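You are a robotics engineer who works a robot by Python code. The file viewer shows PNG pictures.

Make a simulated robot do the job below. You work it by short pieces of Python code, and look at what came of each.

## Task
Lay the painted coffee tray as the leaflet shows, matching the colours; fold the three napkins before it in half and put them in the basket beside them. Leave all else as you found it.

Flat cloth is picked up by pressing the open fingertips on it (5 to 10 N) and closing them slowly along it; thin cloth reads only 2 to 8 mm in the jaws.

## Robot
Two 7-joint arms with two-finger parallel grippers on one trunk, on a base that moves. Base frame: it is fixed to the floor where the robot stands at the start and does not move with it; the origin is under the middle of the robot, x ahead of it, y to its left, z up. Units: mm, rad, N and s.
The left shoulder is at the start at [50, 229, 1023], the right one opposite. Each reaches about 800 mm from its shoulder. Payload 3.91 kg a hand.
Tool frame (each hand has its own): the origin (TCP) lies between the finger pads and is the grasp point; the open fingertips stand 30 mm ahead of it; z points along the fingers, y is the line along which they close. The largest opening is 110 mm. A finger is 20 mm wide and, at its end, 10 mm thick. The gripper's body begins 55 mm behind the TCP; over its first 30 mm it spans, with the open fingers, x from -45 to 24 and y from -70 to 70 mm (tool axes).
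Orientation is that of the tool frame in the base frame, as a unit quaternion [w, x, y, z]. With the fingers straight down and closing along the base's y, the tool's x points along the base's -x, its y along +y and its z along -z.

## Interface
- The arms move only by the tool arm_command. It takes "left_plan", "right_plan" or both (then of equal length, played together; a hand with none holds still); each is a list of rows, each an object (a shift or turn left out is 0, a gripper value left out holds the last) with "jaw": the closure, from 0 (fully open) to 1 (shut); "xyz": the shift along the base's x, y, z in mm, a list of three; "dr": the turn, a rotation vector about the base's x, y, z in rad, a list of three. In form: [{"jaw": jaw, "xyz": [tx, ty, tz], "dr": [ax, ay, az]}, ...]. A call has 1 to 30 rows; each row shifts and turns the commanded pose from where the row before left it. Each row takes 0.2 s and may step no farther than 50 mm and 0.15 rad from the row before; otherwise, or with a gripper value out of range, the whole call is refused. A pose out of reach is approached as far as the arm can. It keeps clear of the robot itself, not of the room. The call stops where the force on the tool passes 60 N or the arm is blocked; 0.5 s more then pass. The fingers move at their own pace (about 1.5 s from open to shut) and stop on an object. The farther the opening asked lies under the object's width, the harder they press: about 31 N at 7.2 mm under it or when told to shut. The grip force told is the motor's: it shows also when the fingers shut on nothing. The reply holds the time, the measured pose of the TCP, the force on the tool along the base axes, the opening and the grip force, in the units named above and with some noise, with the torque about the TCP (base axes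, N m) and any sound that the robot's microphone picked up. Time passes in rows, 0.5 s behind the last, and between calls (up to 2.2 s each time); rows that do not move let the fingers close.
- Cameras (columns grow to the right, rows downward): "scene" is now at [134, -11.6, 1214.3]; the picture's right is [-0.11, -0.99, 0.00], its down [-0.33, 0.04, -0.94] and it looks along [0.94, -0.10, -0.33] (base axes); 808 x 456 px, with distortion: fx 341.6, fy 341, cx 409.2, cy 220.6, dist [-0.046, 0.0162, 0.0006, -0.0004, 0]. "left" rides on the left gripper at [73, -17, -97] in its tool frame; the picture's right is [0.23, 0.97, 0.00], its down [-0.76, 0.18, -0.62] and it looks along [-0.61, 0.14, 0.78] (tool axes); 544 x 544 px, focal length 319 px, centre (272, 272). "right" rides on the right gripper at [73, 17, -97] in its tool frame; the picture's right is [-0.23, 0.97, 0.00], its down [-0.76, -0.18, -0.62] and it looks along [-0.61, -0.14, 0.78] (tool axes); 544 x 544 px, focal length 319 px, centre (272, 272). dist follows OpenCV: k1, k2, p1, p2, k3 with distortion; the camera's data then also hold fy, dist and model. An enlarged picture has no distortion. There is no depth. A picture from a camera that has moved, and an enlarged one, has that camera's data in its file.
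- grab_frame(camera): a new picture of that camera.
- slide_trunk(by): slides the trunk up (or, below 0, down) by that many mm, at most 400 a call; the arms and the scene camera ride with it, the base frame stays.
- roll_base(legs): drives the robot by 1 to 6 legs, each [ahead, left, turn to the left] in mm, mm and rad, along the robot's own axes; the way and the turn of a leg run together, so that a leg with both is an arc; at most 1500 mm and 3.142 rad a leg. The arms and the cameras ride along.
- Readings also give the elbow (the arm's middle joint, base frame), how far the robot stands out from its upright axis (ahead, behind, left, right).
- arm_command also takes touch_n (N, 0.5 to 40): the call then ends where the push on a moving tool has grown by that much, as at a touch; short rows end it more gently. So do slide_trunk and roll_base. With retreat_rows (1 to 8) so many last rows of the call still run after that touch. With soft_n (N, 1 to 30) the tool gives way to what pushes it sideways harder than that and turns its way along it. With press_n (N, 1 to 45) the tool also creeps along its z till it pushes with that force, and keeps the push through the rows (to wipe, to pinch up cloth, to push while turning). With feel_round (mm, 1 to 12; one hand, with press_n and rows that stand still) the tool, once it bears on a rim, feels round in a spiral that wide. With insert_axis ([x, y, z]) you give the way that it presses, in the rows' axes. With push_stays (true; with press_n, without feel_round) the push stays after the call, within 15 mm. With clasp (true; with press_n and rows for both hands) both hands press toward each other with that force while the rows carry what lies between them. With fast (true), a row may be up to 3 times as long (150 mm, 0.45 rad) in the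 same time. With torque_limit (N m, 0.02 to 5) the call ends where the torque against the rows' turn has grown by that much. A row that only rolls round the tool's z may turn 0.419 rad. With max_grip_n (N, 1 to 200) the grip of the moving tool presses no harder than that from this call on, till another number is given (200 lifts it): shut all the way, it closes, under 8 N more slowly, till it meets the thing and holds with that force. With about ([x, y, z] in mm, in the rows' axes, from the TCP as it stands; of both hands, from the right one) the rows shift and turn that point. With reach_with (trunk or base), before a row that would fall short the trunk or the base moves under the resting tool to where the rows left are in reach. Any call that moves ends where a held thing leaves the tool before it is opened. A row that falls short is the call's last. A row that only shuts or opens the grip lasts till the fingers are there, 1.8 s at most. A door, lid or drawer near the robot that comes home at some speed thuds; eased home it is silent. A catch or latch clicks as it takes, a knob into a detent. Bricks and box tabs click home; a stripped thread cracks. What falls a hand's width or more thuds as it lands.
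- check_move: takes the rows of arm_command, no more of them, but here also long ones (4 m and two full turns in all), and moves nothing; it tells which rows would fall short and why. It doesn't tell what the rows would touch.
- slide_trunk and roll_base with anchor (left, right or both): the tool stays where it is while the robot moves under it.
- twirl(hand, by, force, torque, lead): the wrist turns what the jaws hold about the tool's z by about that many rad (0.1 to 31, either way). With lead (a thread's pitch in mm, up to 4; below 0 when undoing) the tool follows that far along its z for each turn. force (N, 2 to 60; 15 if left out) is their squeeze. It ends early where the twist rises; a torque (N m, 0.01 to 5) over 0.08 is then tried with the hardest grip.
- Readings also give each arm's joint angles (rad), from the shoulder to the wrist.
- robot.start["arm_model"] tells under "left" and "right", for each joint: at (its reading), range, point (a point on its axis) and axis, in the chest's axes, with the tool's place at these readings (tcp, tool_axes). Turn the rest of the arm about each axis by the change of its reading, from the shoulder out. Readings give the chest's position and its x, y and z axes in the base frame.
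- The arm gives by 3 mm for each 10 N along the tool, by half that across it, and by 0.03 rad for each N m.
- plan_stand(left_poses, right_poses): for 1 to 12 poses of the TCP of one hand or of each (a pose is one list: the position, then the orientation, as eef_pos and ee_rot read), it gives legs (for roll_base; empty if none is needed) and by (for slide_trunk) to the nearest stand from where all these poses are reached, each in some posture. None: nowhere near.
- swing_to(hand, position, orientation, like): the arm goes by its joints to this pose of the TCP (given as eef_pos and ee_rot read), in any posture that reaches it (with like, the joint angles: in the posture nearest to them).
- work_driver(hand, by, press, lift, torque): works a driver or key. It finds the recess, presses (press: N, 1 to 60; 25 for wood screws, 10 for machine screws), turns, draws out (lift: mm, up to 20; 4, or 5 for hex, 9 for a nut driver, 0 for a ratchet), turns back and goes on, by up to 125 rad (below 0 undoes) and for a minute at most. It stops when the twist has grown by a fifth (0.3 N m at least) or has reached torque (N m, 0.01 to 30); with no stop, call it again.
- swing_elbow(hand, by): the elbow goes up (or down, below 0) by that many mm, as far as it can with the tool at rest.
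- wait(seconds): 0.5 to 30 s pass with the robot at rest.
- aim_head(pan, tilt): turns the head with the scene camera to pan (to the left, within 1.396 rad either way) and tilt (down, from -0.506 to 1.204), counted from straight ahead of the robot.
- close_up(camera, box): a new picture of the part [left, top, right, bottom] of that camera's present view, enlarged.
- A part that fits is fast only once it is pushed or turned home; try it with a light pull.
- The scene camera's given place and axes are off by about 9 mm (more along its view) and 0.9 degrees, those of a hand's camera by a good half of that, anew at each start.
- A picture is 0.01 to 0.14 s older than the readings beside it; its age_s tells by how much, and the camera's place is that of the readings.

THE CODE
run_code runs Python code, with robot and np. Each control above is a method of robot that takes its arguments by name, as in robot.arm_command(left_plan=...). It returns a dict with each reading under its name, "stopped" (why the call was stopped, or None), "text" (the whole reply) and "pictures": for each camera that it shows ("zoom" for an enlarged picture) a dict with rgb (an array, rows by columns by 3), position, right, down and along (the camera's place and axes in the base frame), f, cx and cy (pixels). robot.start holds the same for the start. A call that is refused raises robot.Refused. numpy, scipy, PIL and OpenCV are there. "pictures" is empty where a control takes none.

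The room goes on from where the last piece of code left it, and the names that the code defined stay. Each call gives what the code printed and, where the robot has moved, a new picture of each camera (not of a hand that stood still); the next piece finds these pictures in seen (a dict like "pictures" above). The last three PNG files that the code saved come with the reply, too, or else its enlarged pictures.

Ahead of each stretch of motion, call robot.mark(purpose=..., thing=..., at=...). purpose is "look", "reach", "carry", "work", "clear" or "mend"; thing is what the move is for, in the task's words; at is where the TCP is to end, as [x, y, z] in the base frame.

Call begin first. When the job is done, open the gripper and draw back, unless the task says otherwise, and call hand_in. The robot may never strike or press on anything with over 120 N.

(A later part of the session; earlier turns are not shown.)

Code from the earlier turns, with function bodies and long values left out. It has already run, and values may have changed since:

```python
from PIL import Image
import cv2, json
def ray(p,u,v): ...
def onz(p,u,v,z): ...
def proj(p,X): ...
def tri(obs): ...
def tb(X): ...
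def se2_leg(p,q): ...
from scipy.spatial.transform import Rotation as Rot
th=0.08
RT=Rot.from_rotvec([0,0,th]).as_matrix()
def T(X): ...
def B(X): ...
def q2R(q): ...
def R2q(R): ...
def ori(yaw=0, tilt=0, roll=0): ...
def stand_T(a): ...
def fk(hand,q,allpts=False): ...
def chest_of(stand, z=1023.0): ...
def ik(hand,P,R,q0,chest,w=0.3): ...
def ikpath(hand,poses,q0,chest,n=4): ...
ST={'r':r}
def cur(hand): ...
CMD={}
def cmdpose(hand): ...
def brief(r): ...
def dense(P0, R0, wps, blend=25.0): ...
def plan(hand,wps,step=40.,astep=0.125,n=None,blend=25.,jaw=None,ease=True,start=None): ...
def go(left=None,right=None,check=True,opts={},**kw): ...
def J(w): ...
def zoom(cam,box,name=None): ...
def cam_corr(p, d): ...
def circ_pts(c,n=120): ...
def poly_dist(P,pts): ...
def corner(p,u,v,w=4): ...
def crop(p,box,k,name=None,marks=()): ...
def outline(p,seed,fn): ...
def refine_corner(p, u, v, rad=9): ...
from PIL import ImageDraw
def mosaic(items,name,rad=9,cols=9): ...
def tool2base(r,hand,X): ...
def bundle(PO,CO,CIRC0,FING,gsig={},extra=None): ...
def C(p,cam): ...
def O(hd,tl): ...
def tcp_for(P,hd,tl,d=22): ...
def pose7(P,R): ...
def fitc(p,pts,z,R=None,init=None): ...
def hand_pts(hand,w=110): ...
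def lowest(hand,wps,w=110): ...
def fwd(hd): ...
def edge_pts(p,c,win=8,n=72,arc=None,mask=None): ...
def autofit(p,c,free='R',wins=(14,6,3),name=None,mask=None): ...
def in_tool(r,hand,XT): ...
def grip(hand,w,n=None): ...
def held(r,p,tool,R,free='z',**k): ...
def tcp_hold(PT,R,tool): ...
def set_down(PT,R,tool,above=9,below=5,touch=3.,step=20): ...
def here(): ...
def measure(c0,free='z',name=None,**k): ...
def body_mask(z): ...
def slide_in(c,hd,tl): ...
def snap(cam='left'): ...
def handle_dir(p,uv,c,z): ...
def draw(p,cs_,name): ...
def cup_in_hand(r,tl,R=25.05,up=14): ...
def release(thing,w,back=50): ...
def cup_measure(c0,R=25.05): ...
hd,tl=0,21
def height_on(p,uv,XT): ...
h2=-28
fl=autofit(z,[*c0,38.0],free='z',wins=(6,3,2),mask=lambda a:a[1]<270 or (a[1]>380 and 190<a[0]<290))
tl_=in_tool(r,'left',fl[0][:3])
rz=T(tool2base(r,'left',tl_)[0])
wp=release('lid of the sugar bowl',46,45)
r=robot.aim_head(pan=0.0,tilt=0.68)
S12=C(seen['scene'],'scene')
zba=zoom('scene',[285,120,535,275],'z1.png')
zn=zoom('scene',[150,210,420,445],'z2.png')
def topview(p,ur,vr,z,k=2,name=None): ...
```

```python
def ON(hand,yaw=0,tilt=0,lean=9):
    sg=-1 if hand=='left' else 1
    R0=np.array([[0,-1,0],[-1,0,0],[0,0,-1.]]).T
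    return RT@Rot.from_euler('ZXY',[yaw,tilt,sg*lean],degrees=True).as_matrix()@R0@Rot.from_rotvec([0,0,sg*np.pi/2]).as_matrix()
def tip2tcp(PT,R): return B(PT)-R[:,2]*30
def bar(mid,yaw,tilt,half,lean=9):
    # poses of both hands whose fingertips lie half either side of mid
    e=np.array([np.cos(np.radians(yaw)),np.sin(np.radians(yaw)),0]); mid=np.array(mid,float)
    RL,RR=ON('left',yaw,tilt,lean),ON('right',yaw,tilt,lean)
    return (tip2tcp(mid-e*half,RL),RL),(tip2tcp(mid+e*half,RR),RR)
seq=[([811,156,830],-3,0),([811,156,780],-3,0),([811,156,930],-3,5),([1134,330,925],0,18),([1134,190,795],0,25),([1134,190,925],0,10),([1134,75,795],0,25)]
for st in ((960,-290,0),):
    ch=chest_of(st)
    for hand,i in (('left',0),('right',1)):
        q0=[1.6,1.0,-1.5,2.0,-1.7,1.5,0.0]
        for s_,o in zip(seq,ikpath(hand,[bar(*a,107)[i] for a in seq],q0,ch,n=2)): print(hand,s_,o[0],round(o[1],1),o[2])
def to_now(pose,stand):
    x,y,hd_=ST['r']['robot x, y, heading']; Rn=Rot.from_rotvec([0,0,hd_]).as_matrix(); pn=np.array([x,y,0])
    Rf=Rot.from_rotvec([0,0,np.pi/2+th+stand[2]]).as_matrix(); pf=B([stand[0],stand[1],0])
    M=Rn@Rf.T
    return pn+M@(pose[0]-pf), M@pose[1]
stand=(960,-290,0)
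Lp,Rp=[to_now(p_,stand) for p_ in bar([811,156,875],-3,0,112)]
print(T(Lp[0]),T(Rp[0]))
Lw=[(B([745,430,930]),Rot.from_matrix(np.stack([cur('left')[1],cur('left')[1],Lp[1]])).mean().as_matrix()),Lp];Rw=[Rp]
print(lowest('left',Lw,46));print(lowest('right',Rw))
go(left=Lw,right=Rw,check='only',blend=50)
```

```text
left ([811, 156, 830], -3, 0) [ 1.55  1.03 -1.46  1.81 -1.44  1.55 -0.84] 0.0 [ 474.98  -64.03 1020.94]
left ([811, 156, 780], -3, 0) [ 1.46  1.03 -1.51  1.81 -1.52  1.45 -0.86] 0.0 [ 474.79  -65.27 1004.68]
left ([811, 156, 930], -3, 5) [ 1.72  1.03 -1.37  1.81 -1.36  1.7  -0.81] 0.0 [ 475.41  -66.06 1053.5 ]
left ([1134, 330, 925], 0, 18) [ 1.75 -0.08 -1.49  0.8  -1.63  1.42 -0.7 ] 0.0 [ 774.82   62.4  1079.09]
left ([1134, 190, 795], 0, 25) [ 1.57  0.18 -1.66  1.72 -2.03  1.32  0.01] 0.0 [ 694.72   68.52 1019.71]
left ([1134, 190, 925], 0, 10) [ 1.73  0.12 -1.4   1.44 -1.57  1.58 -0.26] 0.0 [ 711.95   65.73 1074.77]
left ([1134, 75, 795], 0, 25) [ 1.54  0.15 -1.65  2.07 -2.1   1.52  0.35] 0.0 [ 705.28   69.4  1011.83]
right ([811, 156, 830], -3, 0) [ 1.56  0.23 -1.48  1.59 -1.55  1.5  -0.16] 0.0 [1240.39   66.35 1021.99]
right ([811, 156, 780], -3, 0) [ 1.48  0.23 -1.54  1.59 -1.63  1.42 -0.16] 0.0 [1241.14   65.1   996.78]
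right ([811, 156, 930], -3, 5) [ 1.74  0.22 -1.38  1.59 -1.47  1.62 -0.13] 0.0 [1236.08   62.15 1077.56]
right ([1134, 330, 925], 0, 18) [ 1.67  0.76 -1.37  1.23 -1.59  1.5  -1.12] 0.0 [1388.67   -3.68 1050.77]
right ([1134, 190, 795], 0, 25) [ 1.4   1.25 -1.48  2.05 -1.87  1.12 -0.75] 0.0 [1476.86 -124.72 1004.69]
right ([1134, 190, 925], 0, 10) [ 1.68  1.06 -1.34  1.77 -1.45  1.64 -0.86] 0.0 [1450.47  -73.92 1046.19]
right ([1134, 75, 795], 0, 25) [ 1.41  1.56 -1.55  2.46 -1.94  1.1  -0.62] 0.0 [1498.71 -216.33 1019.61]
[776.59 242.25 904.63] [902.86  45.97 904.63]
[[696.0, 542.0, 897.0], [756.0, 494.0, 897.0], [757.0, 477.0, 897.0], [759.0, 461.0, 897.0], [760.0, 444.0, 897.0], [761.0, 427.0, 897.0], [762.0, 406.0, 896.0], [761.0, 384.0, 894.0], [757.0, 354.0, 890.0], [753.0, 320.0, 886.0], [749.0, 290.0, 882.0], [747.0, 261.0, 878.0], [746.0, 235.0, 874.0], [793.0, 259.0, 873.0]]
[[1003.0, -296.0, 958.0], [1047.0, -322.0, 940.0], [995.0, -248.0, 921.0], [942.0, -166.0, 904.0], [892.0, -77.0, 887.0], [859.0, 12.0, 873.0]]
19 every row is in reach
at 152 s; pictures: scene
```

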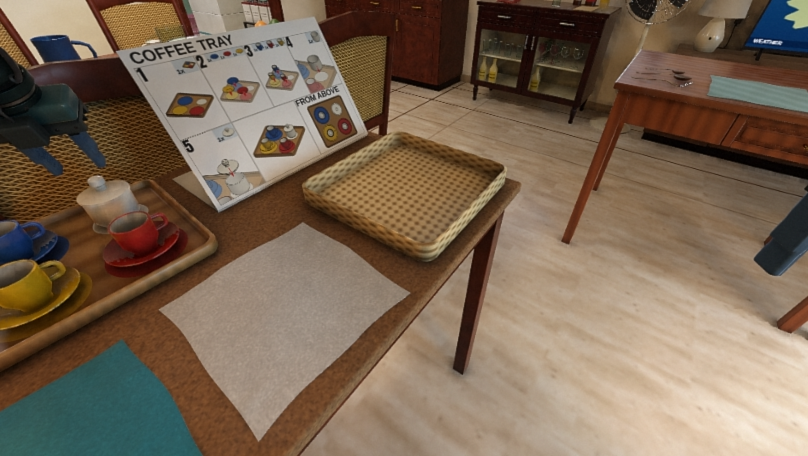

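```python
stand=(950,-300,0)
Lp,Rp=[to_now(p_,stand) for p_ in bar([811,156,875],-3,0,112)]
Lw=[(B([715,400,930]),Rot.from_matrix(np.stack([cur('left')[1],cur('left')[1],Lp[1]])).mean().as_matrix()),Lp];Rw=[Rp]
P0,R0=cmdpose('left'); H=hand_pts('left',46)
X=np.concatenate([T(p+H@R.T) for p,R,s_ in dense(P0,R0,Lw,50)])
print('largest u of the hand behind v=400:',X[X[:,1]>400][:,0].max())
assert X[X[:,1]>400][:,0].max()<835
PW=44
robot.mark(purpose='reach',thing='white napkin',at=[float(v) for v in bar([811,156,780],-3,0,107)[0][0]])
r=go(left=Lw,right=Rw,blend=50,jaw=J(PW))
x,y,hd_=ST['r']['robot x, y, heading']
tgt=B([stand[0],stand[1],0]); leg=se2_leg([x,y,hd_],[tgt[0],tgt[1],np.pi/2+th]); print(leg)
r=robot.roll_base(legs=[leg]); CMD.clear(); brief(r)
```

```text
largest u of the hand behind v=400: 798.478038981872
left T [790.94 240.36 904.8 ] z [ 0.09 -0.13 -0.99] y [-0.84 -0.54 -0.  ] F [0.11 0.09 0.1 ] w 43.2 g 0.1 q [ 1.54  0.96 -1.33  1.73 -1.44  1.68 -0.84]
right T [916.48  43.1  903.9 ] z [-0.08  0.13 -0.99] y [ 0.84  0.54 -0.  ] F [-0.1   0.01  0.2 ] w 44.5 g 0.1 q [ 1.93  0.25 -1.82  1.56 -1.18  1.27 -0.28]
base [ 564.83 -237.4 ] -0.947 chest z 1027.4 t 156.1 stopped None ["left joints allow a turn about the tool's z of: [2.094, -3.84]", "right joints allow a turn about the tool's z of: [3.84, -2.793]"]
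[124.48220987202286, -385.58896311788925, 0.9467963267948967]
left T [696.61 163.75 904.6 ] z [ 0.16 -0.01 -0.99] y [-0.06 -1.   -0.  ] F [0.21 0.08 0.  ] w 43.2 g 0.0 q [ 1.54  0.96 -1.33  1.73 -1.44  1.68 -0.84]
right T [930.63 149.61 903.5 ] z [-0.15  0.01 -0.99] y [ 0.06  1.   -0.  ] F [-0.39  0.13  0.1 ] w 44.5 g 0.0 q [ 1.93  0.25 -1.82  1.56 -1.18  1.27 -0.28]
base [ 948.98 -302.2 ] -0.004 chest z 1027.8 t 160.0 stopped None []
at 160 s; pictures: scene, right, left
```

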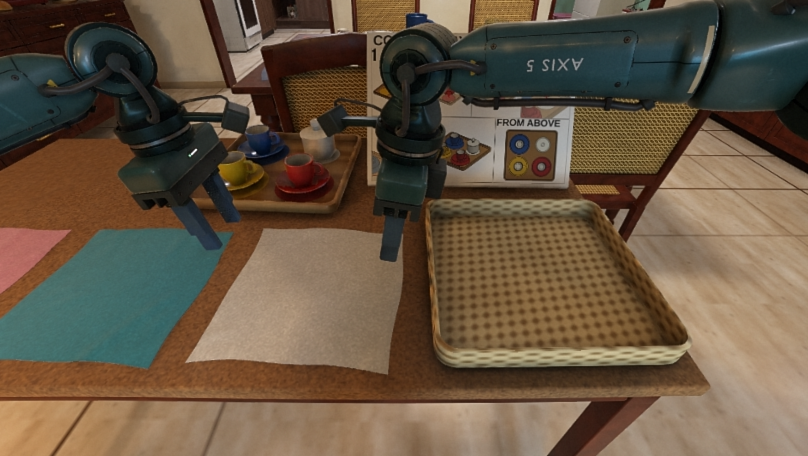

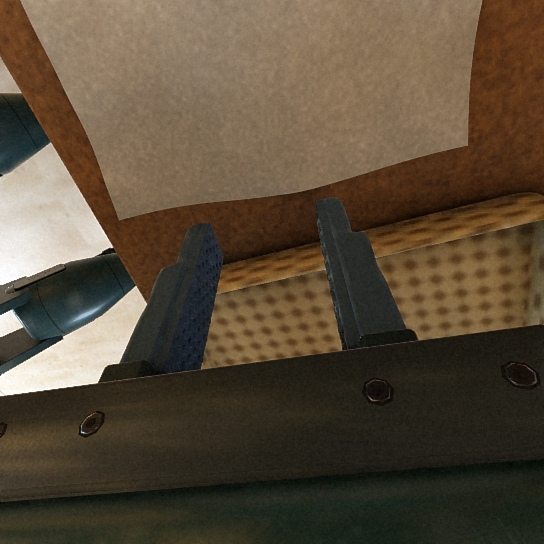

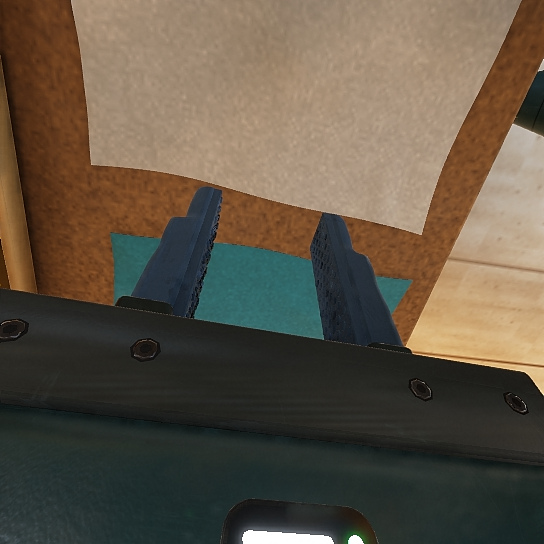

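```python
A13=dict(seen);R13=r
L13=C(A13['left'],'left');RR13=C(A13['right'],'right');S13=C(A13['scene'],'scene')
for zz in (778,780):
    print(zz,'L',[T(onz(L13,*q,zz))[:2] for q in [(90.5,164),(423,235),(262,197)]],'R',[T(onz(RR13,*q,zz))[:2] for q in [(118.5,220),(468,146),(295,193)]])
print('S',[T(onz(S13,*q,779))[:2] for q in [(264,229),(186,362),(388,374)]])
a=topview(L13,(620,1000),(0,320),779,k=1.5,name='a.png');b=topview(RR13,(620,1000),(0,320),779,k=1.5,name='b.png')
M=Image.new('RGB',(1150,480));M.paste(Image.open('a.png'),(0,0));M.paste(Image.open('b.png'),(580,0));M.save('z1.png')
_=topview(S13,(950,1330),(0,370),814,k=2,name='z2.png')
import os; os.remove('a.png');os.remove('b.png')
```

```text
778 L [array([686.82, 285.59]), array([673.08,  31.85]), array([682.94, 164.26])] R [array([924.35,  26.21]), array([939.78, 278.19]), array([939.92, 161.52])]
780 L [array([687.37, 284.65]), array([673.75,  33.08]), array([683.52, 164.36])] R [array([923.92,  27.49]), array([939.21, 277.26]), array([939.35, 161.61])]
S [array([688.51, 283.94]), array([674.78,  33.62]), array([922.98,  22.87])]
at 160 s; pictures: z1.png, z2.png
```

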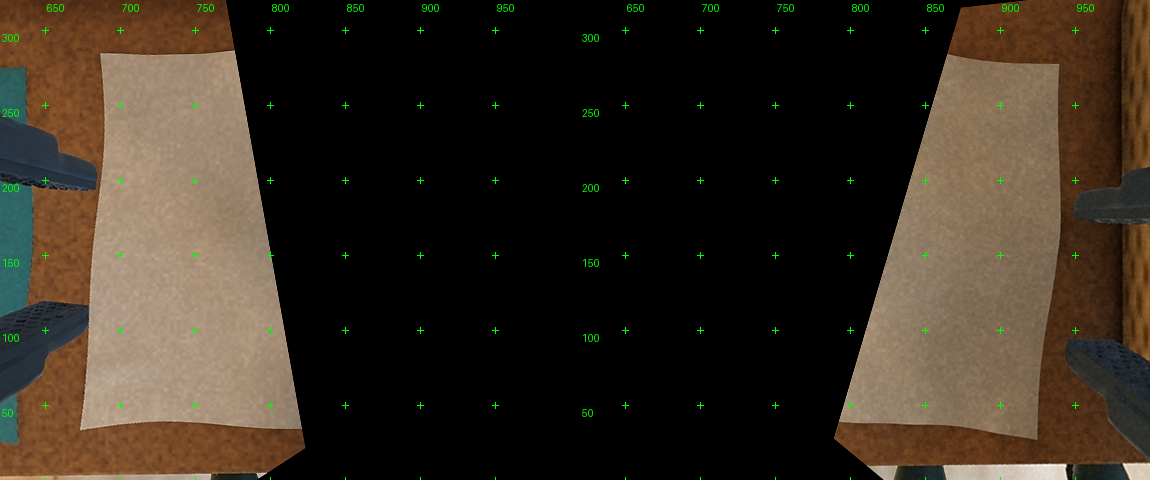

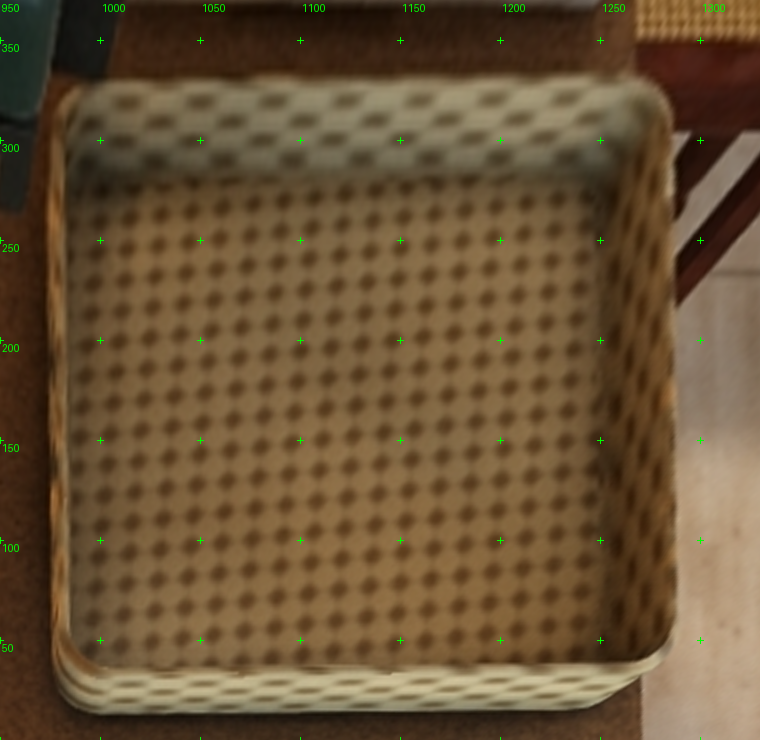

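```python
def pinch(TL,TR,yaw,zt=783.,pw=PW,press=7.):
    RL,RR=ON('left',yaw,0),ON('right',yaw,0)
    pl,pr=tip2tcp([*TL,zt],RL),tip2tcp([*TR,zt],RR)
    go(left=[(pl+[0,0,18],RL),(pl,RL)],right=[(pr+[0,0,18],RR),(pr,RR)],step=22,blend=8,jaw=J(pw))
    rows=[{'xyz':[0,0,0]} for i in range(7)]+[{'xyz':[0,0,0],'jaw':J(w)} for w in np.linspace(pw,0,10)[1:]]+[{'xyz':[0,0,0]}]*2
    r=robot.arm_command(left_plan=rows,right_plan=rows,press_n=press,max_grip_n=30); CMD.clear(); brief(r); return r
r=pinch([706,159.3],[915,153.2],-2)
zp=zoom('scene',[170,200,440,390],'z1.png')
```

```text
left T [701.28 159.37 812.4 ] z [ 0.15 -0.   -0.99] y [-0.04 -1.   -0.  ] F [-0.2   0.02  0.  ] w 43.2 g 0.0 q [ 1.37  0.98 -1.39  1.77 -1.57  1.5  -0.82]
right T [919.54 152.7  812.5 ] z [-0.15  0.   -0.99] y [ 0.04  1.   -0.  ] F [-0.39  0.13  0.4 ] w 44.5 g 0.1 q [ 1.77  0.19 -1.91  1.53 -1.31  1.14 -0.28]
base [ 949.08 -302.21] -0.004 chest z 1027.8 t 161.6 stopped None ["left joints allow a turn about the tool's z of: [2.094, -3.84]", "right joints allow a turn about the tool's z of: [3.665, -2.618]"]
left T [703.46 159.09 809.4 ] z [ 0.15 -0.   -0.99] y [-0.03 -1.   -0.  ] F [ 1.43 -0.92  7.2 ] w 6.2 g 11.9 q [ 1.36  0.97 -1.39  1.77 -1.57  1.49 -0.82]
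right T [918.05 152.82 809.7 ] z [-0.16  0.01 -0.99] y [0.03 1.   0.01] F [-1.6   0.03  7.2 ] w 4.8 g 7.7 q [ 1.76  0.19 -1.91  1.53 -1.32  1.13 -0.28]
base [ 949.08 -302.21] -0.004 chest z 1027.8 t 170.3 stopped None ['left_mean force: [0.74, -1.06, 6.86]', 'right_mean force: [-0.7, -0.16, 6.84]', "left joints allow a turn about the tool's z of: [2.094, -3.84]", "right joints allow a turn about the tool's z of: [3.665, -2.618]"]
at 170 s; pictures: scene, right, left, z1.png
```

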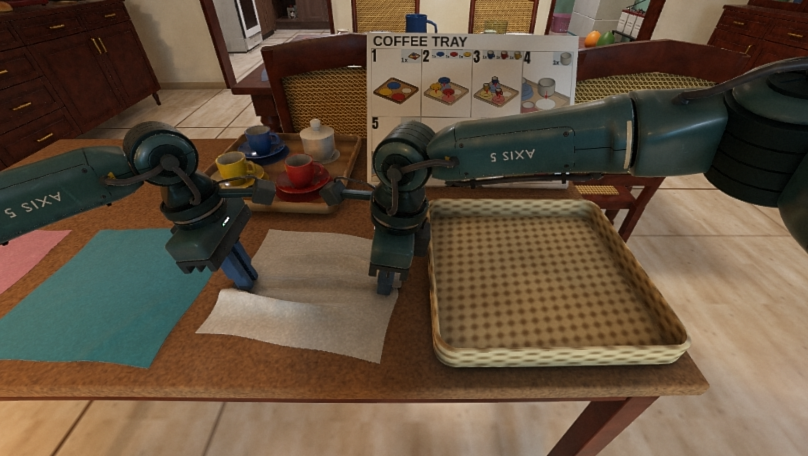

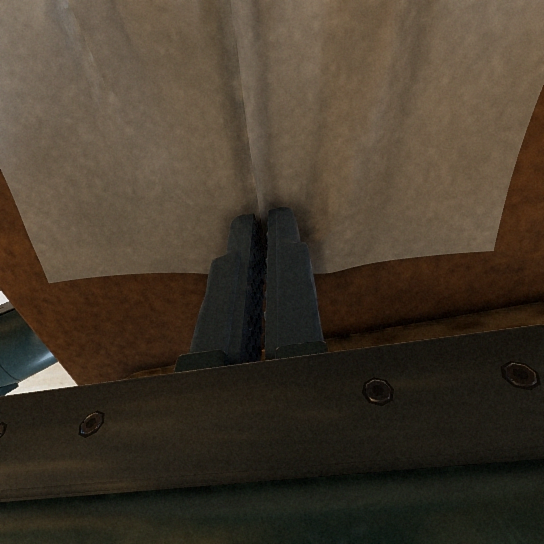

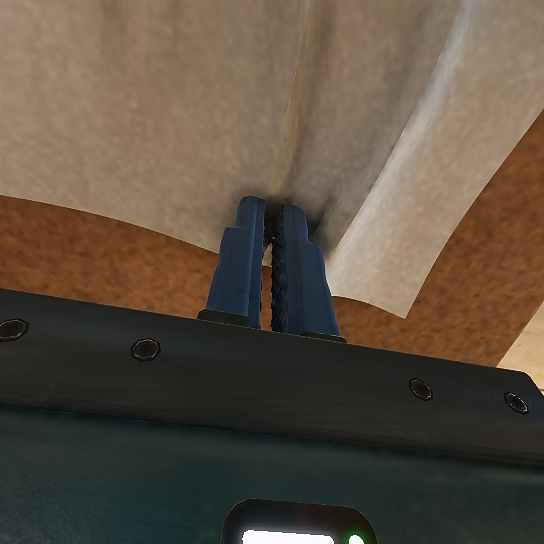

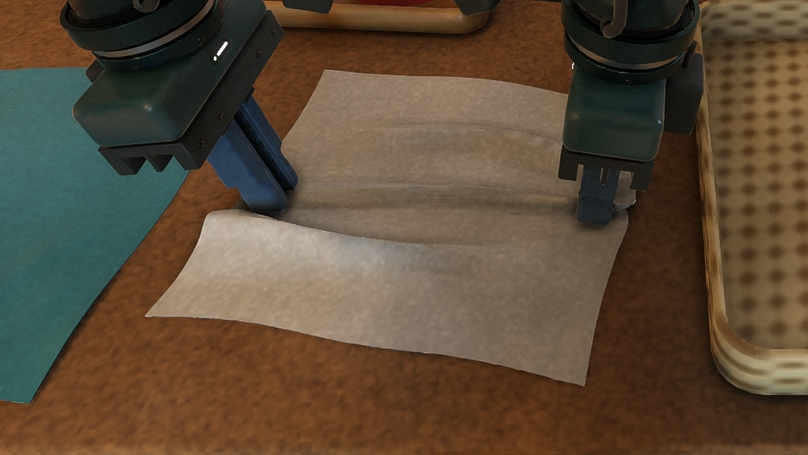

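```python
zl1=zoom('left',[200,150,350,300]);zr1=zoom('right',[190,160,340,310])
M=Image.new('RGB',(1098,544))
for i,zz in enumerate((zl1,zr1)): M.paste(Image.fromarray(np.clip(255*(zz['rgb']/255.)**0.6,0,255).astype(np.uint8)),(554*i,0))
M.save('z1.png')
S14=C(seen['scene'],'scene');L14=C(seen['left'],'left');R14=C(seen['right'],'right')
_=topview(C(zp,'scene'),(620,1000),(0,320),779,k=2,name='z2.png')
print('L',T(onz(L14,405,318,779)),'R',T(onz(R14,48,282,779)),T(onz(R14,494,250,779)))
```

```text
L [666.04  75.58 779.  ] R [914.31  39.07 779.  ] [946.87 249.91 779.  ]
at 170 s; pictures: z1.png, z2.png
```

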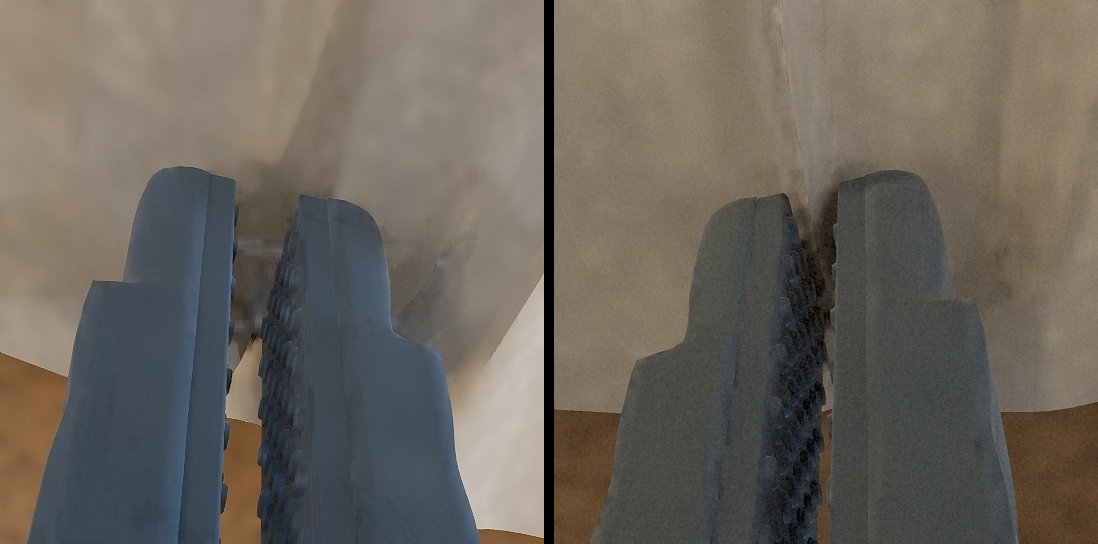

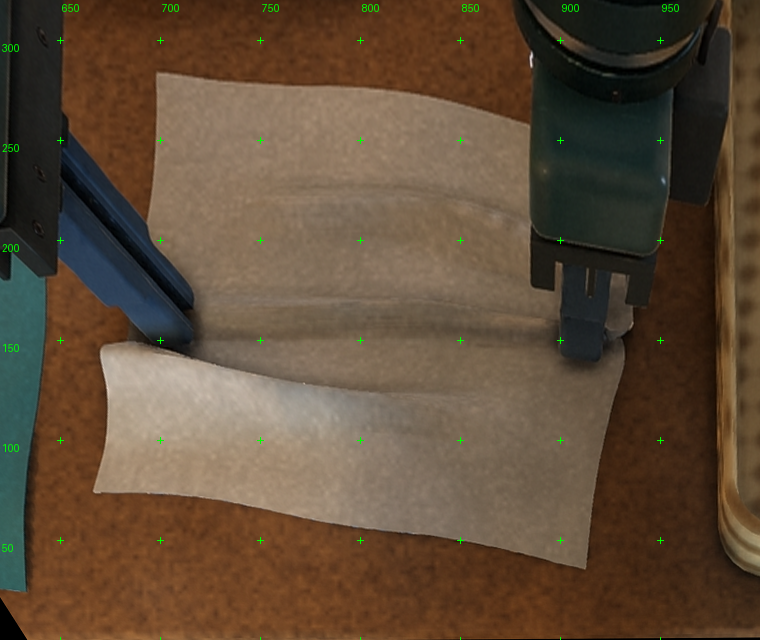

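```python
def tips():
    return [T(cur(h)[0]+cur(h)[1][:,2]*30) for h in ('left','right')]
def shift_both(dl,dr=None,**kw):
    dr=dl if dr is None else dr
    pl,Rl=cmdpose('left');pr,Rr=cmdpose('right')
    return go(left=[(pl+RT@np.array(dl,float),Rl)],right=[(pr+RT@np.array(dr,float),Rr)],**kw)
robot.mark(purpose='work',thing='white napkin: fold in half',at=[float(v) for v in cur('left')[0]+[0,0,150]])
r=shift_both([0,0,60],step=12)
zp=zoom('scene',[170,170,440,360],'z1.png')
```

```text
left T [703.08 159.32 865.5 ] z [ 0.16 -0.   -0.99] y [-0.03 -1.   -0.  ] F [ 0.19 -0.12  0.1 ] w 1.8 g 31.1 q [ 1.45  0.97 -1.33  1.77 -1.5   1.61 -0.8 ]
right T [918.23 152.61 865.9 ] z [-0.16  0.01 -0.99] y [0.03 1.   0.  ] F [-0.49  0.14  0.1 ] w 2.0 g 31.1 q [ 1.84  0.21 -1.84  1.53 -1.25  1.23 -0.29]
base [ 949.08 -302.21] -0.004 chest z 1027.7 t 172.1 stopped None ["left joints allow a turn about the tool's z of: [2.094, -3.84]", "right joints allow a turn about the tool's z of: [3.84, -2.618]"]
at 172 s; pictures: scene, right, left, z1.png
```

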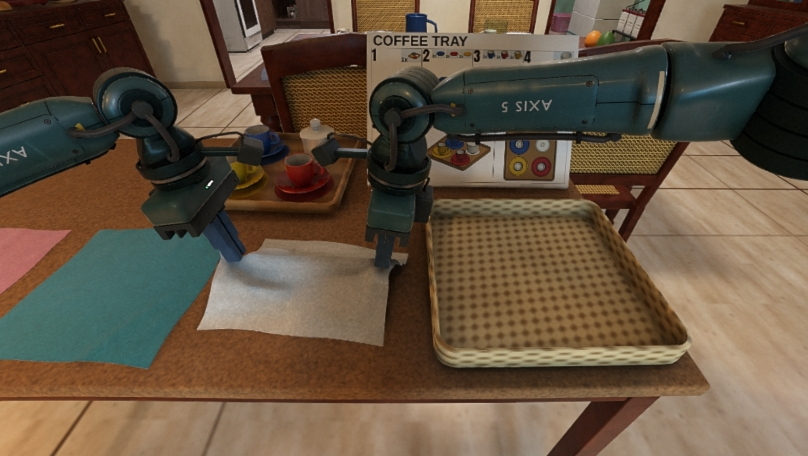

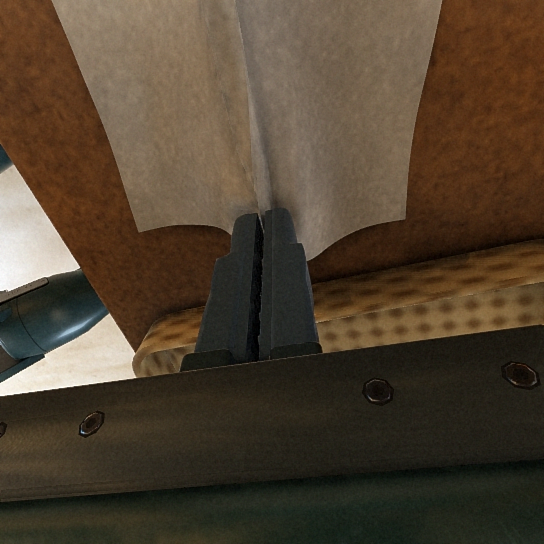

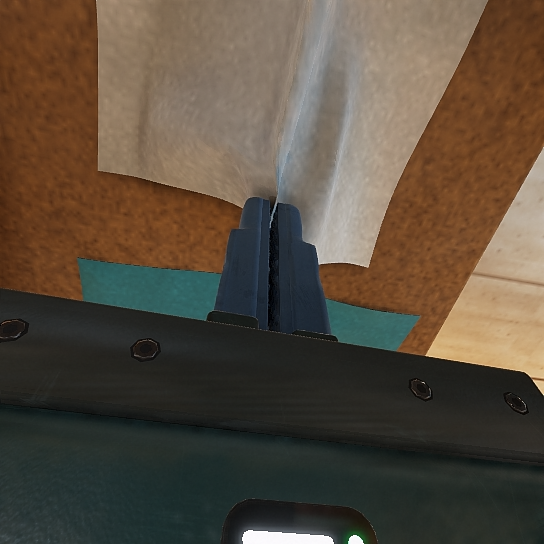

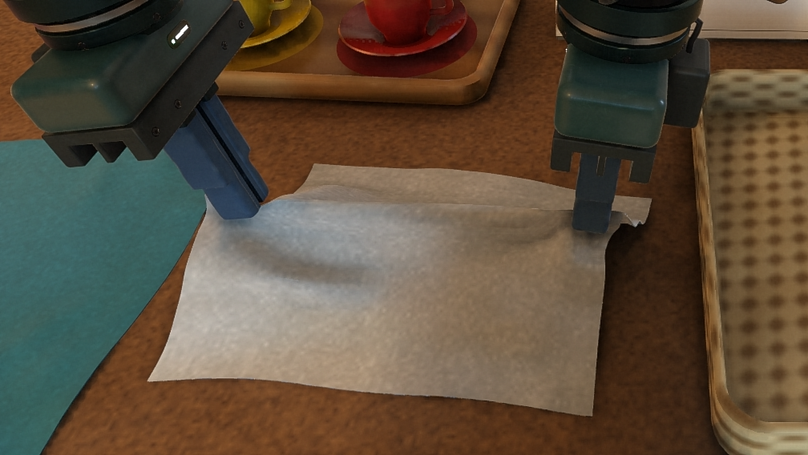

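```python
L15=C(seen['left'],'left');R15=C(seen['right'],'right')
tL,tR=tips();print(tL,tR)
for nm,p,t_,qs in (('L',L15,tL,[(369,267),(98,171)]),('R',R15,tR,[(137,232),(405,219)])):
    for q in qs:
        X=T(onz(p,*q,779.5)); print(nm,X,'dv',round(X[1]-t_[1],1),'straight',round(float(np.hypot(X[1]-t_[1],X[2]-t_[2])),1))
```

```text
[707.75 159.24 835.87] [913.57 152.81 836.26]
L [666.01  79.35 779.5 ] dv -79.9 straight 97.8
L [698.2  258.19 779.5 ] dv 98.9 straight 113.9
R [916.18  62.45 779.5 ] dv -90.4 straight 106.7
R [947.88 228.19 779.5 ] dv 75.4 straight 94.4
at 172 s; pictures: none, as the robot has not moved
```

```python
def mom(r,label=''):
    for h in ('left','right'):
        print(label,h,'M',np.array(r[h+'_moment'])@RT,'F',np.array(r.get(h+'_mean force',r[h+'_force']))@RT,'w',r[h+'_grip_width'])
mom(r,'air'); M_air={h:np.array(r[h+'_moment'])@RT for h in ('left','right')}
robot.mark(purpose='mend',thing='white napkin: skewed pinch',at=[float(v) for v in cur('left')[0]-[0,0,53]])
tL,tR=tips()
r=shift_both([0,0,783.5-tL[2]],[0,0,783.5-tR[2]],step=14)
zp=zoom('scene',[170,200,440,390],'z1.png')
```

```text
air left M [ 0.02 -0.02 -0.01] F [ 0.19 -0.12  0.1 ] w 1.8
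air right M [-0.01 -0.03  0.01] F [-0.49  0.14  0.1 ] w 2.0
left T [703.53 159.89 815.5 ] z [ 0.16  0.   -0.99] y [-0.03 -1.   -0.01] F [0.76 1.95 5.2 ] w 1.8 g 31.6 q [ 1.36  0.97 -1.37  1.77 -1.57  1.5  -0.81]
right T [917.74 152.75 815.3 ] z [-0.16  0.01 -0.99] y [0.03 1.   0.01] F [-1.04 -0.42  5.3 ] w 2.0 g 31.0 q [ 1.76  0.2  -1.89  1.53 -1.33  1.14 -0.28]
base [ 949.08 -302.21] -0.004 chest z 1028.0 t 173.6 stopped None ["left joints allow a turn about the tool's z of: [2.094, -3.84]", "right joints allow a turn about the tool's z of: [3.665, -2.618]"]
at 174 s; pictures: scene, right, left, z1.png
```

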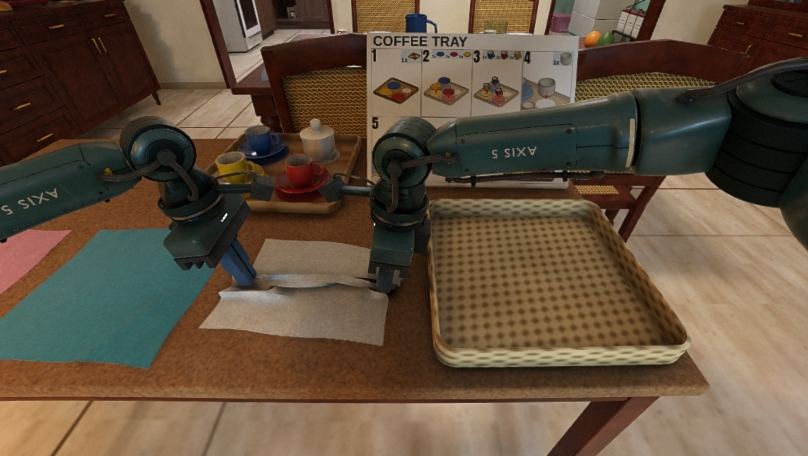

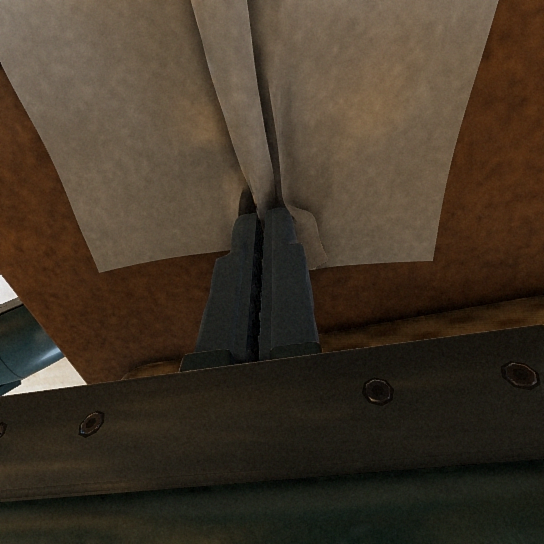

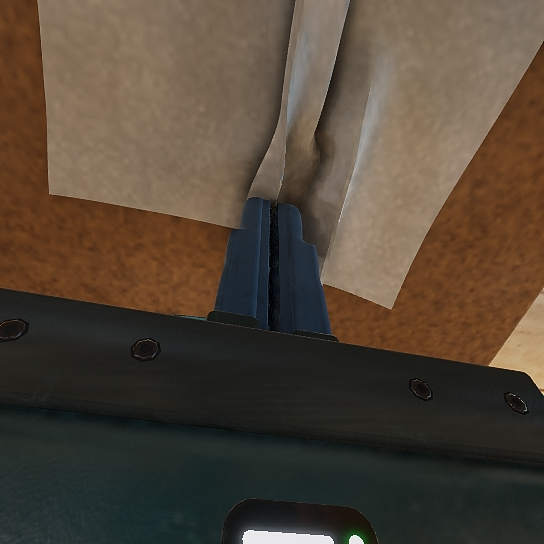

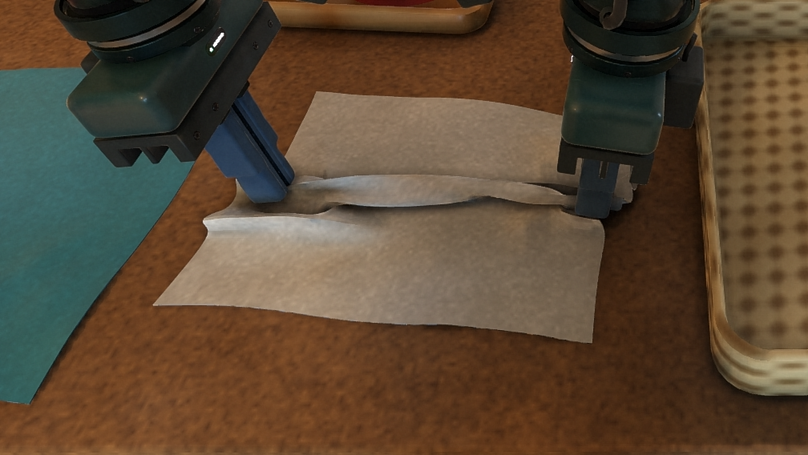

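```python
S16=C(seen['scene'],'scene');L16=C(seen['left'],'left');R16=C(seen['right'],'right')
mom(r)
zc2=C(zoom('scene',[225,150,375,235],'z1.png'),'scene')
cl=tool2base(r,'left',[73,-17,-97])[0];cr2=tool2base(r,'right',[73,17,-97])[0]
print(T(cl),T(cr2),proj(zc2,[cl,cr2]), 'mm/px',((cl-zc2['position'])@zc2['along'])/zc2['f'])
print('L',T(onz(L16,393,309,779.5)),T(onz(L16,49,193,779.5)),'R',T(onz(R16,100,272,779.5)),T(onz(R16,434,261,779.5)))
for lean in (0,2,4):
    RL,RR=ON('left',-3,0,lean),ON('right',-3,0,lean)
    print(lean,end=' ');go(left=[(tip2tcp([709,235,815],RL),RL)],right=[(tip2tcp([930,220,815],RR),RR)],check='only')
_=topview(S16,(620,1000),(0,360),779,k=2,name='z2.png')
```

```text
left M [ 0.11 -0.06  0.01] F [0.76 1.95 5.2 ] w 1.8
 right M [-0.01  0.03  0.02] F [-1.04 -0.42  5.3 ] w 2.0
[761.01 174.22 922.82] [861.7  170.94 922.8 ] [[203.41 268.44]
 [625.12 279.41]] mm/px 0.2374930750364018
L [667.24  82.02 779.5 ] [699.75 258.99 779.5 ] R [916.75  63.94 779.5 ] [948.9 225.8 779.5]
0 4 every row is in reach
2 4 every row is in reach
4 4 every row is in reach
at 174 s; pictures: scene, z1.png, z2.png
```

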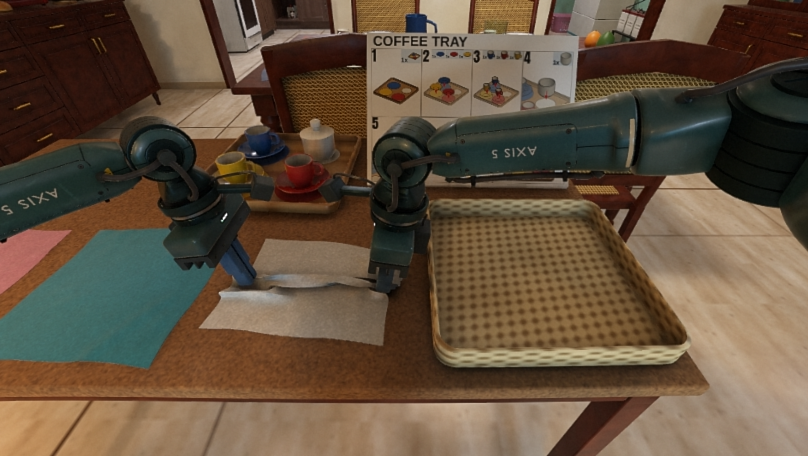

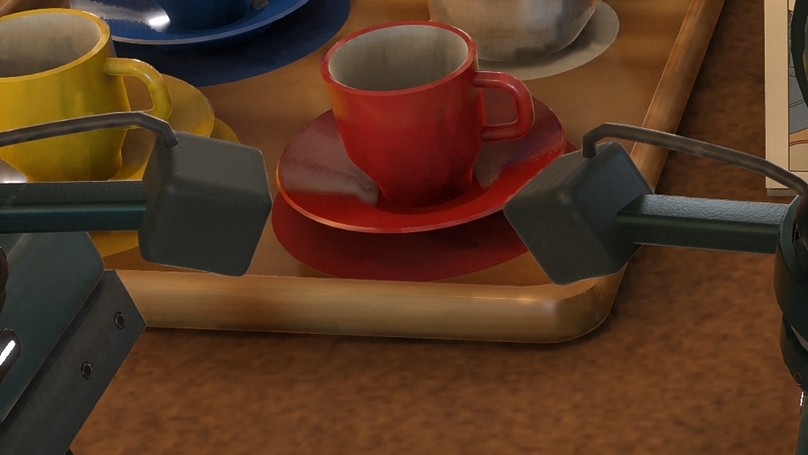

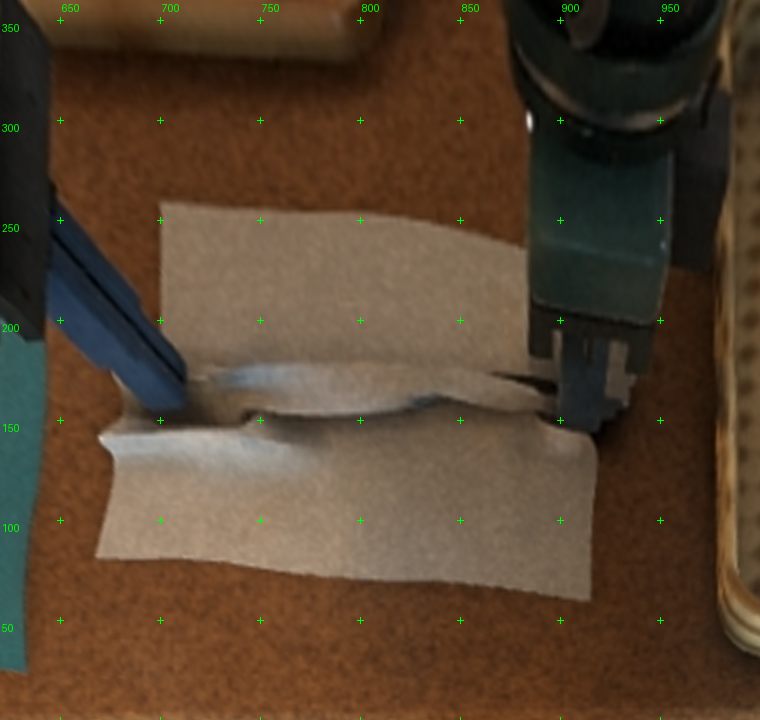

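```python
LEAN=1.0
robot.mark(purpose='mend',thing='white napkin: draw it flat again',at=[float(v) for v in B([718,312,810])])
r=robot.arm_command(left_plan=[{'jaw':J(16)}],right_plan=[{'jaw':J(16)}]); brief(r); CMD.clear()
tL,tR=tips()
RL,RR=ON('left',-6,0,LEAN),ON('right',-6,0,LEAN)
def wp_t(P,R): return (tip2tcp(P,R),R)
Lw=[wp_t(tL+[0,0,38],cur('left')[1]),wp_t([715,236,815],RL),wp_t([715,236,783],RL)]
Rw=[wp_t(tR+[0,0,38],cur('right')[1]),wp_t([931,209,815],RR),wp_t([931,209,783],RR)]
r=go(left=Lw,right=Rw,step=18,blend=14,jaw={1.2:J(12)})
zp=zoom('scene',[170,200,440,390],'z1.png')
```

```text
left T [703.75 160.17 816.3 ] z [ 0.16  0.   -0.99] y [-0.03 -1.   -0.01] F [ 0.28 -0.32  0.4 ] w 15.8 g 0.0 q [ 1.36  0.97 -1.37  1.78 -1.57  1.51 -0.81]
right T [917.5  152.27 816.2 ] z [-0.16  0.01 -0.99] y [0.03 1.   0.01] F [-0.39  0.13  0.8 ] w 16.0 g 0.0 q [ 1.76  0.2  -1.89  1.54 -1.33  1.14 -0.27]
base [ 949.08 -302.21] -0.004 chest z 1027.7 t 175.1 stopped None ['left_mean force: [0.43, -0.14, 0.74]', 'right_mean force: [-0.47, 0.16, 1.01]', "left joints allow a turn about the tool's z of: [2.094, -3.84]", "right joints allow a turn about the tool's z of: [3.665, -2.618]"]
left T [713.08 235.27 809.7 ] z [ 0.02 -0.01 -1.  ] y [-0.11 -0.99  0.01] F [ 0.4  -0.03  0.2 ] w 11.8 g 0.0 q [ 1.42  0.71 -1.42  1.41 -1.68  1.6  -0.99]
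right T [932.73 209.53 809.9 ] z [-0.02 -0.   -1.  ] y [ 0.11  0.99 -0.01] F [-0.05  0.61  0.6 ] w 12.0 g 0.3 q [ 1.72  0.08 -1.92  1.21 -1.29  1.31 -0.4 ]
base [ 949.08 -302.21] -0.004 chest z 1027.8 t 177.3 stopped None ["left joints allow a turn about the tool's z of: [1.92, -4.014]", "right joints allow a turn about the tool's z of: [3.665, -2.618]"]
at 177 s; pictures: scene, right, left, z1.png
```

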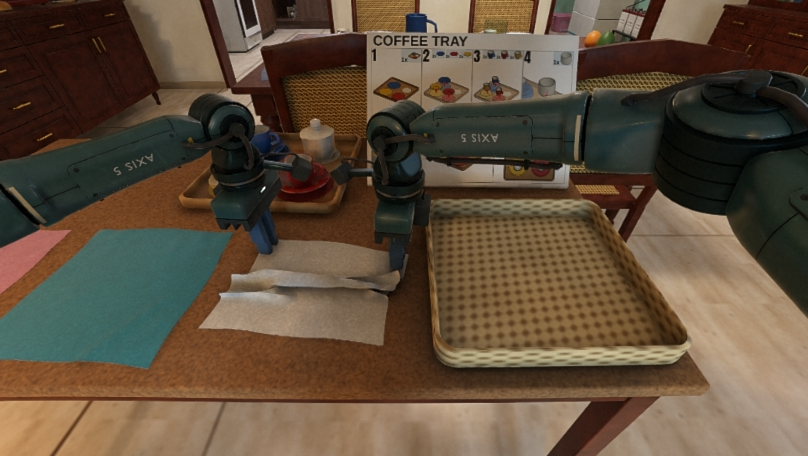

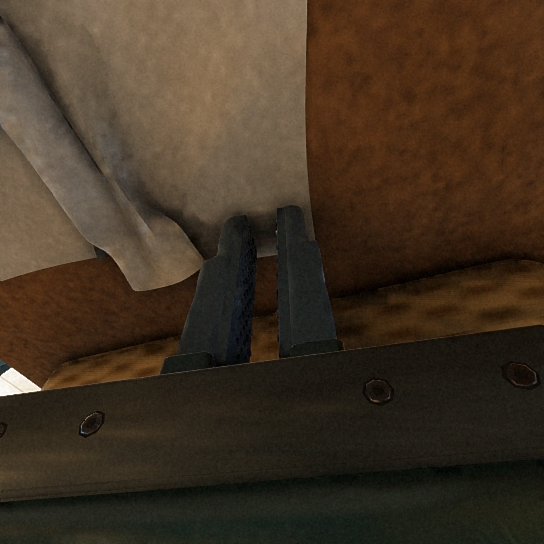

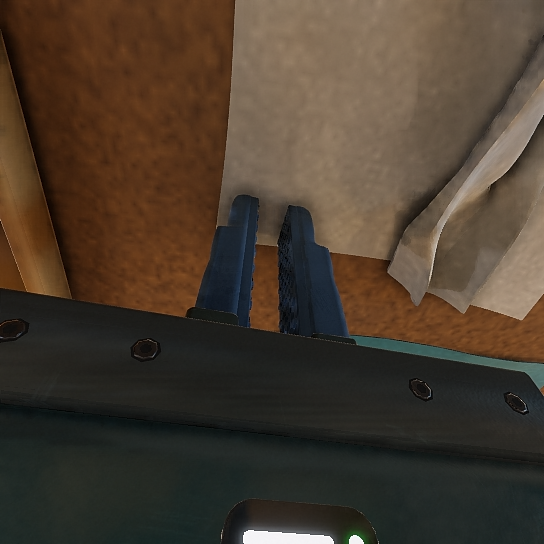

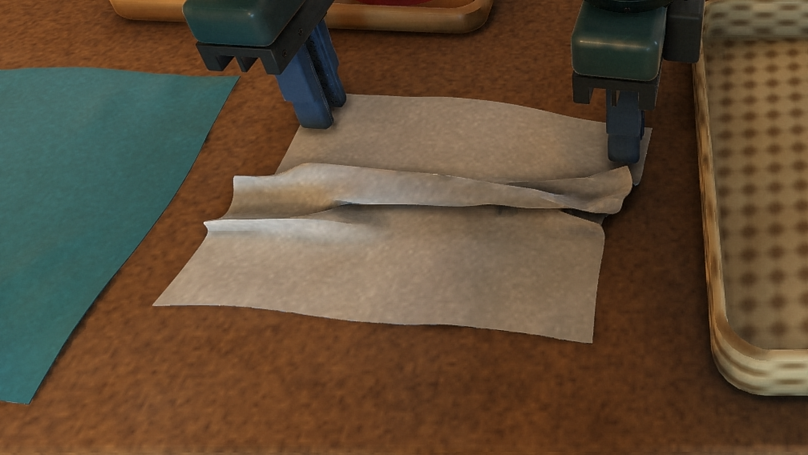

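```python
CMD.clear()
def rows_lin(dT,n,dyaw=0,pre=0,post=0,**k):
    d=RT@np.array(dT,float)/n
    return [{'xyz':[0,0,0]} for i in range(pre)]+[{'xyz':[float(x) for x in d],'dr':[0,0,float(np.radians(dyaw)/n)],**k} for i in range(n)]+[{'xyz':[0,0,0]} for i in range(post)]
r=robot.arm_command(left_plan=rows_lin([-3,75,0],9,3,pre=4),right_plan=rows_lin([-1,92,0],9,3,pre=4),press_n=4); brief(r); mom(r)
zp=zoom('scene',[170,190,440,380],'z1.png')
```

```text
left T [710.06 308.94 808.3 ] z [ 0.02 -0.01 -1.  ] y [-0.05 -1.    0.01] F [ 0.73 -2.17  3.  ] w 11.8 g 0.2 q [ 1.45  0.47 -1.42  0.91 -1.69  1.58 -1.19]
right T [931.37 300.23 812.2 ] z [-0.01 -0.01 -1.  ] y [ 0.06  1.   -0.01] F [-0.64 -2.96  5.2 ] w 11.2 g 0.0 q [ 1.58 -0.26 -1.88  0.33 -1.26  1.48 -0.94]
base [ 949.08 -302.21] -0.004 chest z 1027.8 t 180.4 stopped None ["left joints allow a turn about the tool's z of: [1.745, -4.189]", "right joints allow a turn about the tool's z of: [3.84, -2.094]"]
 left M [-0.07  0.07  0.01] F [ 0.73 -2.17  3.  ] w 11.8
 right M [-0.04 -0.06 -0.01] F [-0.64 -2.96  5.2 ] w 11.2
at 180 s; pictures: scene, right, left, z1.png
```

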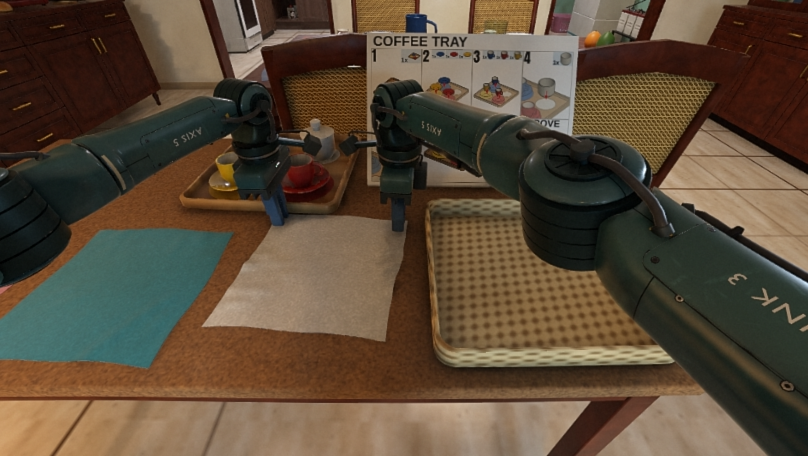

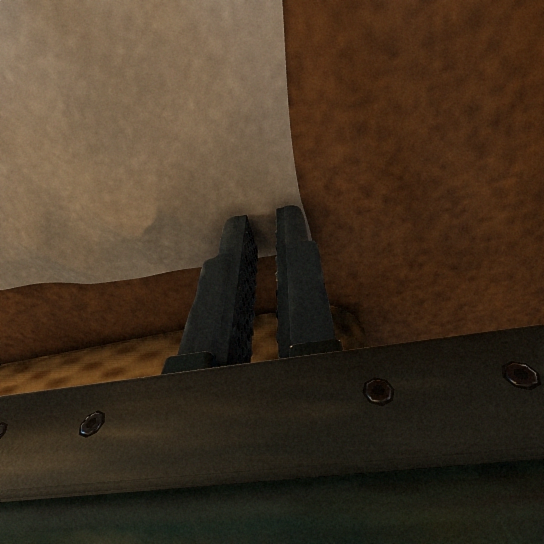

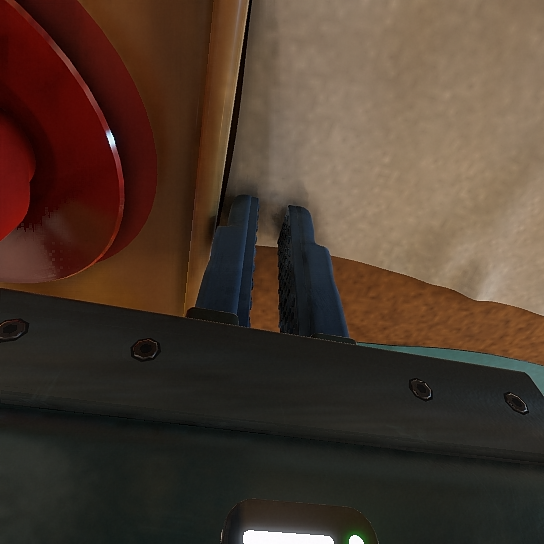

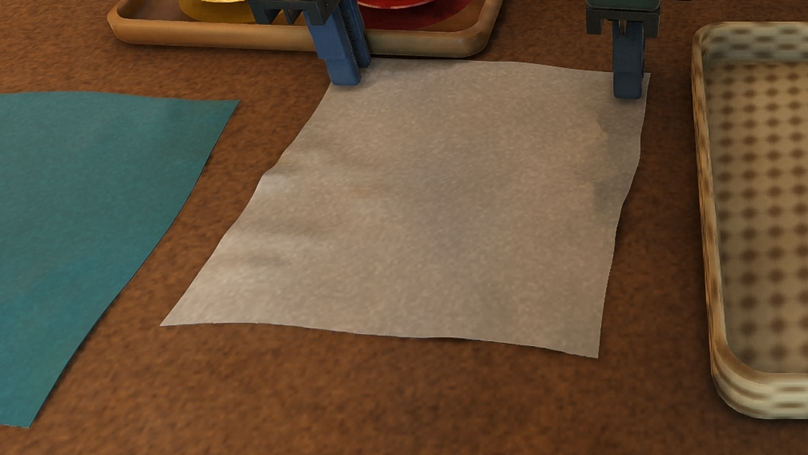

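```python
ZP=C(zp,'scene')
cn={k:T(onz(ZP,*q,779.5))[:2] for k,q in dict(fl=(161,326),fr=(598,358),br=(650,73),ml=(262,180),mr=(637,170)).items()};print(cn)
PW=36
RL,RR=ON('left',-4,0,LEAN),ON('right',-4,0,LEAN)
tL,tR=tips();CMD.clear()
Lw=[wp_t(tL+[0,-6,24],cur('left')[1]),wp_t([701,208,822],RL)]
Rw=[wp_t(tR+[0,-6,24],cur('right')[1]),wp_t([921,193,822],RR)]
robot.mark(purpose='mend',thing='white napkin: pinch its middle line anew',at=[float(v) for v in tip2tcp([701,208,780],RL)])
r=go(left=Lw,right=Rw,step=20,blend=12,jaw={1.1:J(PW)})
def two_views(ur,vr,name='z1.png',z=779.5,k=1.7):
    Ls,Rs=snap('left'),snap('right')
    topview(Ls,ur,vr,z,k=k,name='a.png');topview(Rs,ur,vr,z,k=k,name='b.png')
    a,b=Image.open('a.png'),Image.open('b.png');M=Image.new('RGB',(a.width*2+10,a.height));M.paste(a,(0,0));M.paste(b,(a.width+10,0));os.remove('a.png');os.remove('b.png');M.save(name)
    return Ls,Rs
Ls,Rs=two_views((630,990),(40,360))
```

```text
{'fl': array([671.51,  82.75]), 'fr': array([917.75,  64.84]), 'br': array([943.9 , 310.25]), 'ml': array([685.25, 194.22]), 'mr': array([935.96, 205.74])}
left T [701.08 209.44 849.8 ] z [ 0.01 -0.   -1.  ] y [-0.07 -1.    0.  ] F [ 0.19 -0.12 -0.2 ] w 35.8 g 0.1 q [ 1.46  0.8  -1.38  1.55 -1.64  1.68 -0.9 ]
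right T [922.65 193.99 849.6 ] z [-0.02  0.   -1.  ] y [0.06 1.   0.  ] F [0.03 0.4  0.1 ] w 36.0 g 0.1 q [ 1.78  0.09 -1.85  1.28 -1.28  1.37 -0.38]
base [ 949.08 -302.21] -0.004 chest z 1027.4 t 182.5 stopped None ["left joints allow a turn about the tool's z of: [2.094, -3.84]", "right joints allow a turn about the tool's z of: [3.665, -2.618]"]
at 182 s; pictures: scene, right, left, z1.png
```

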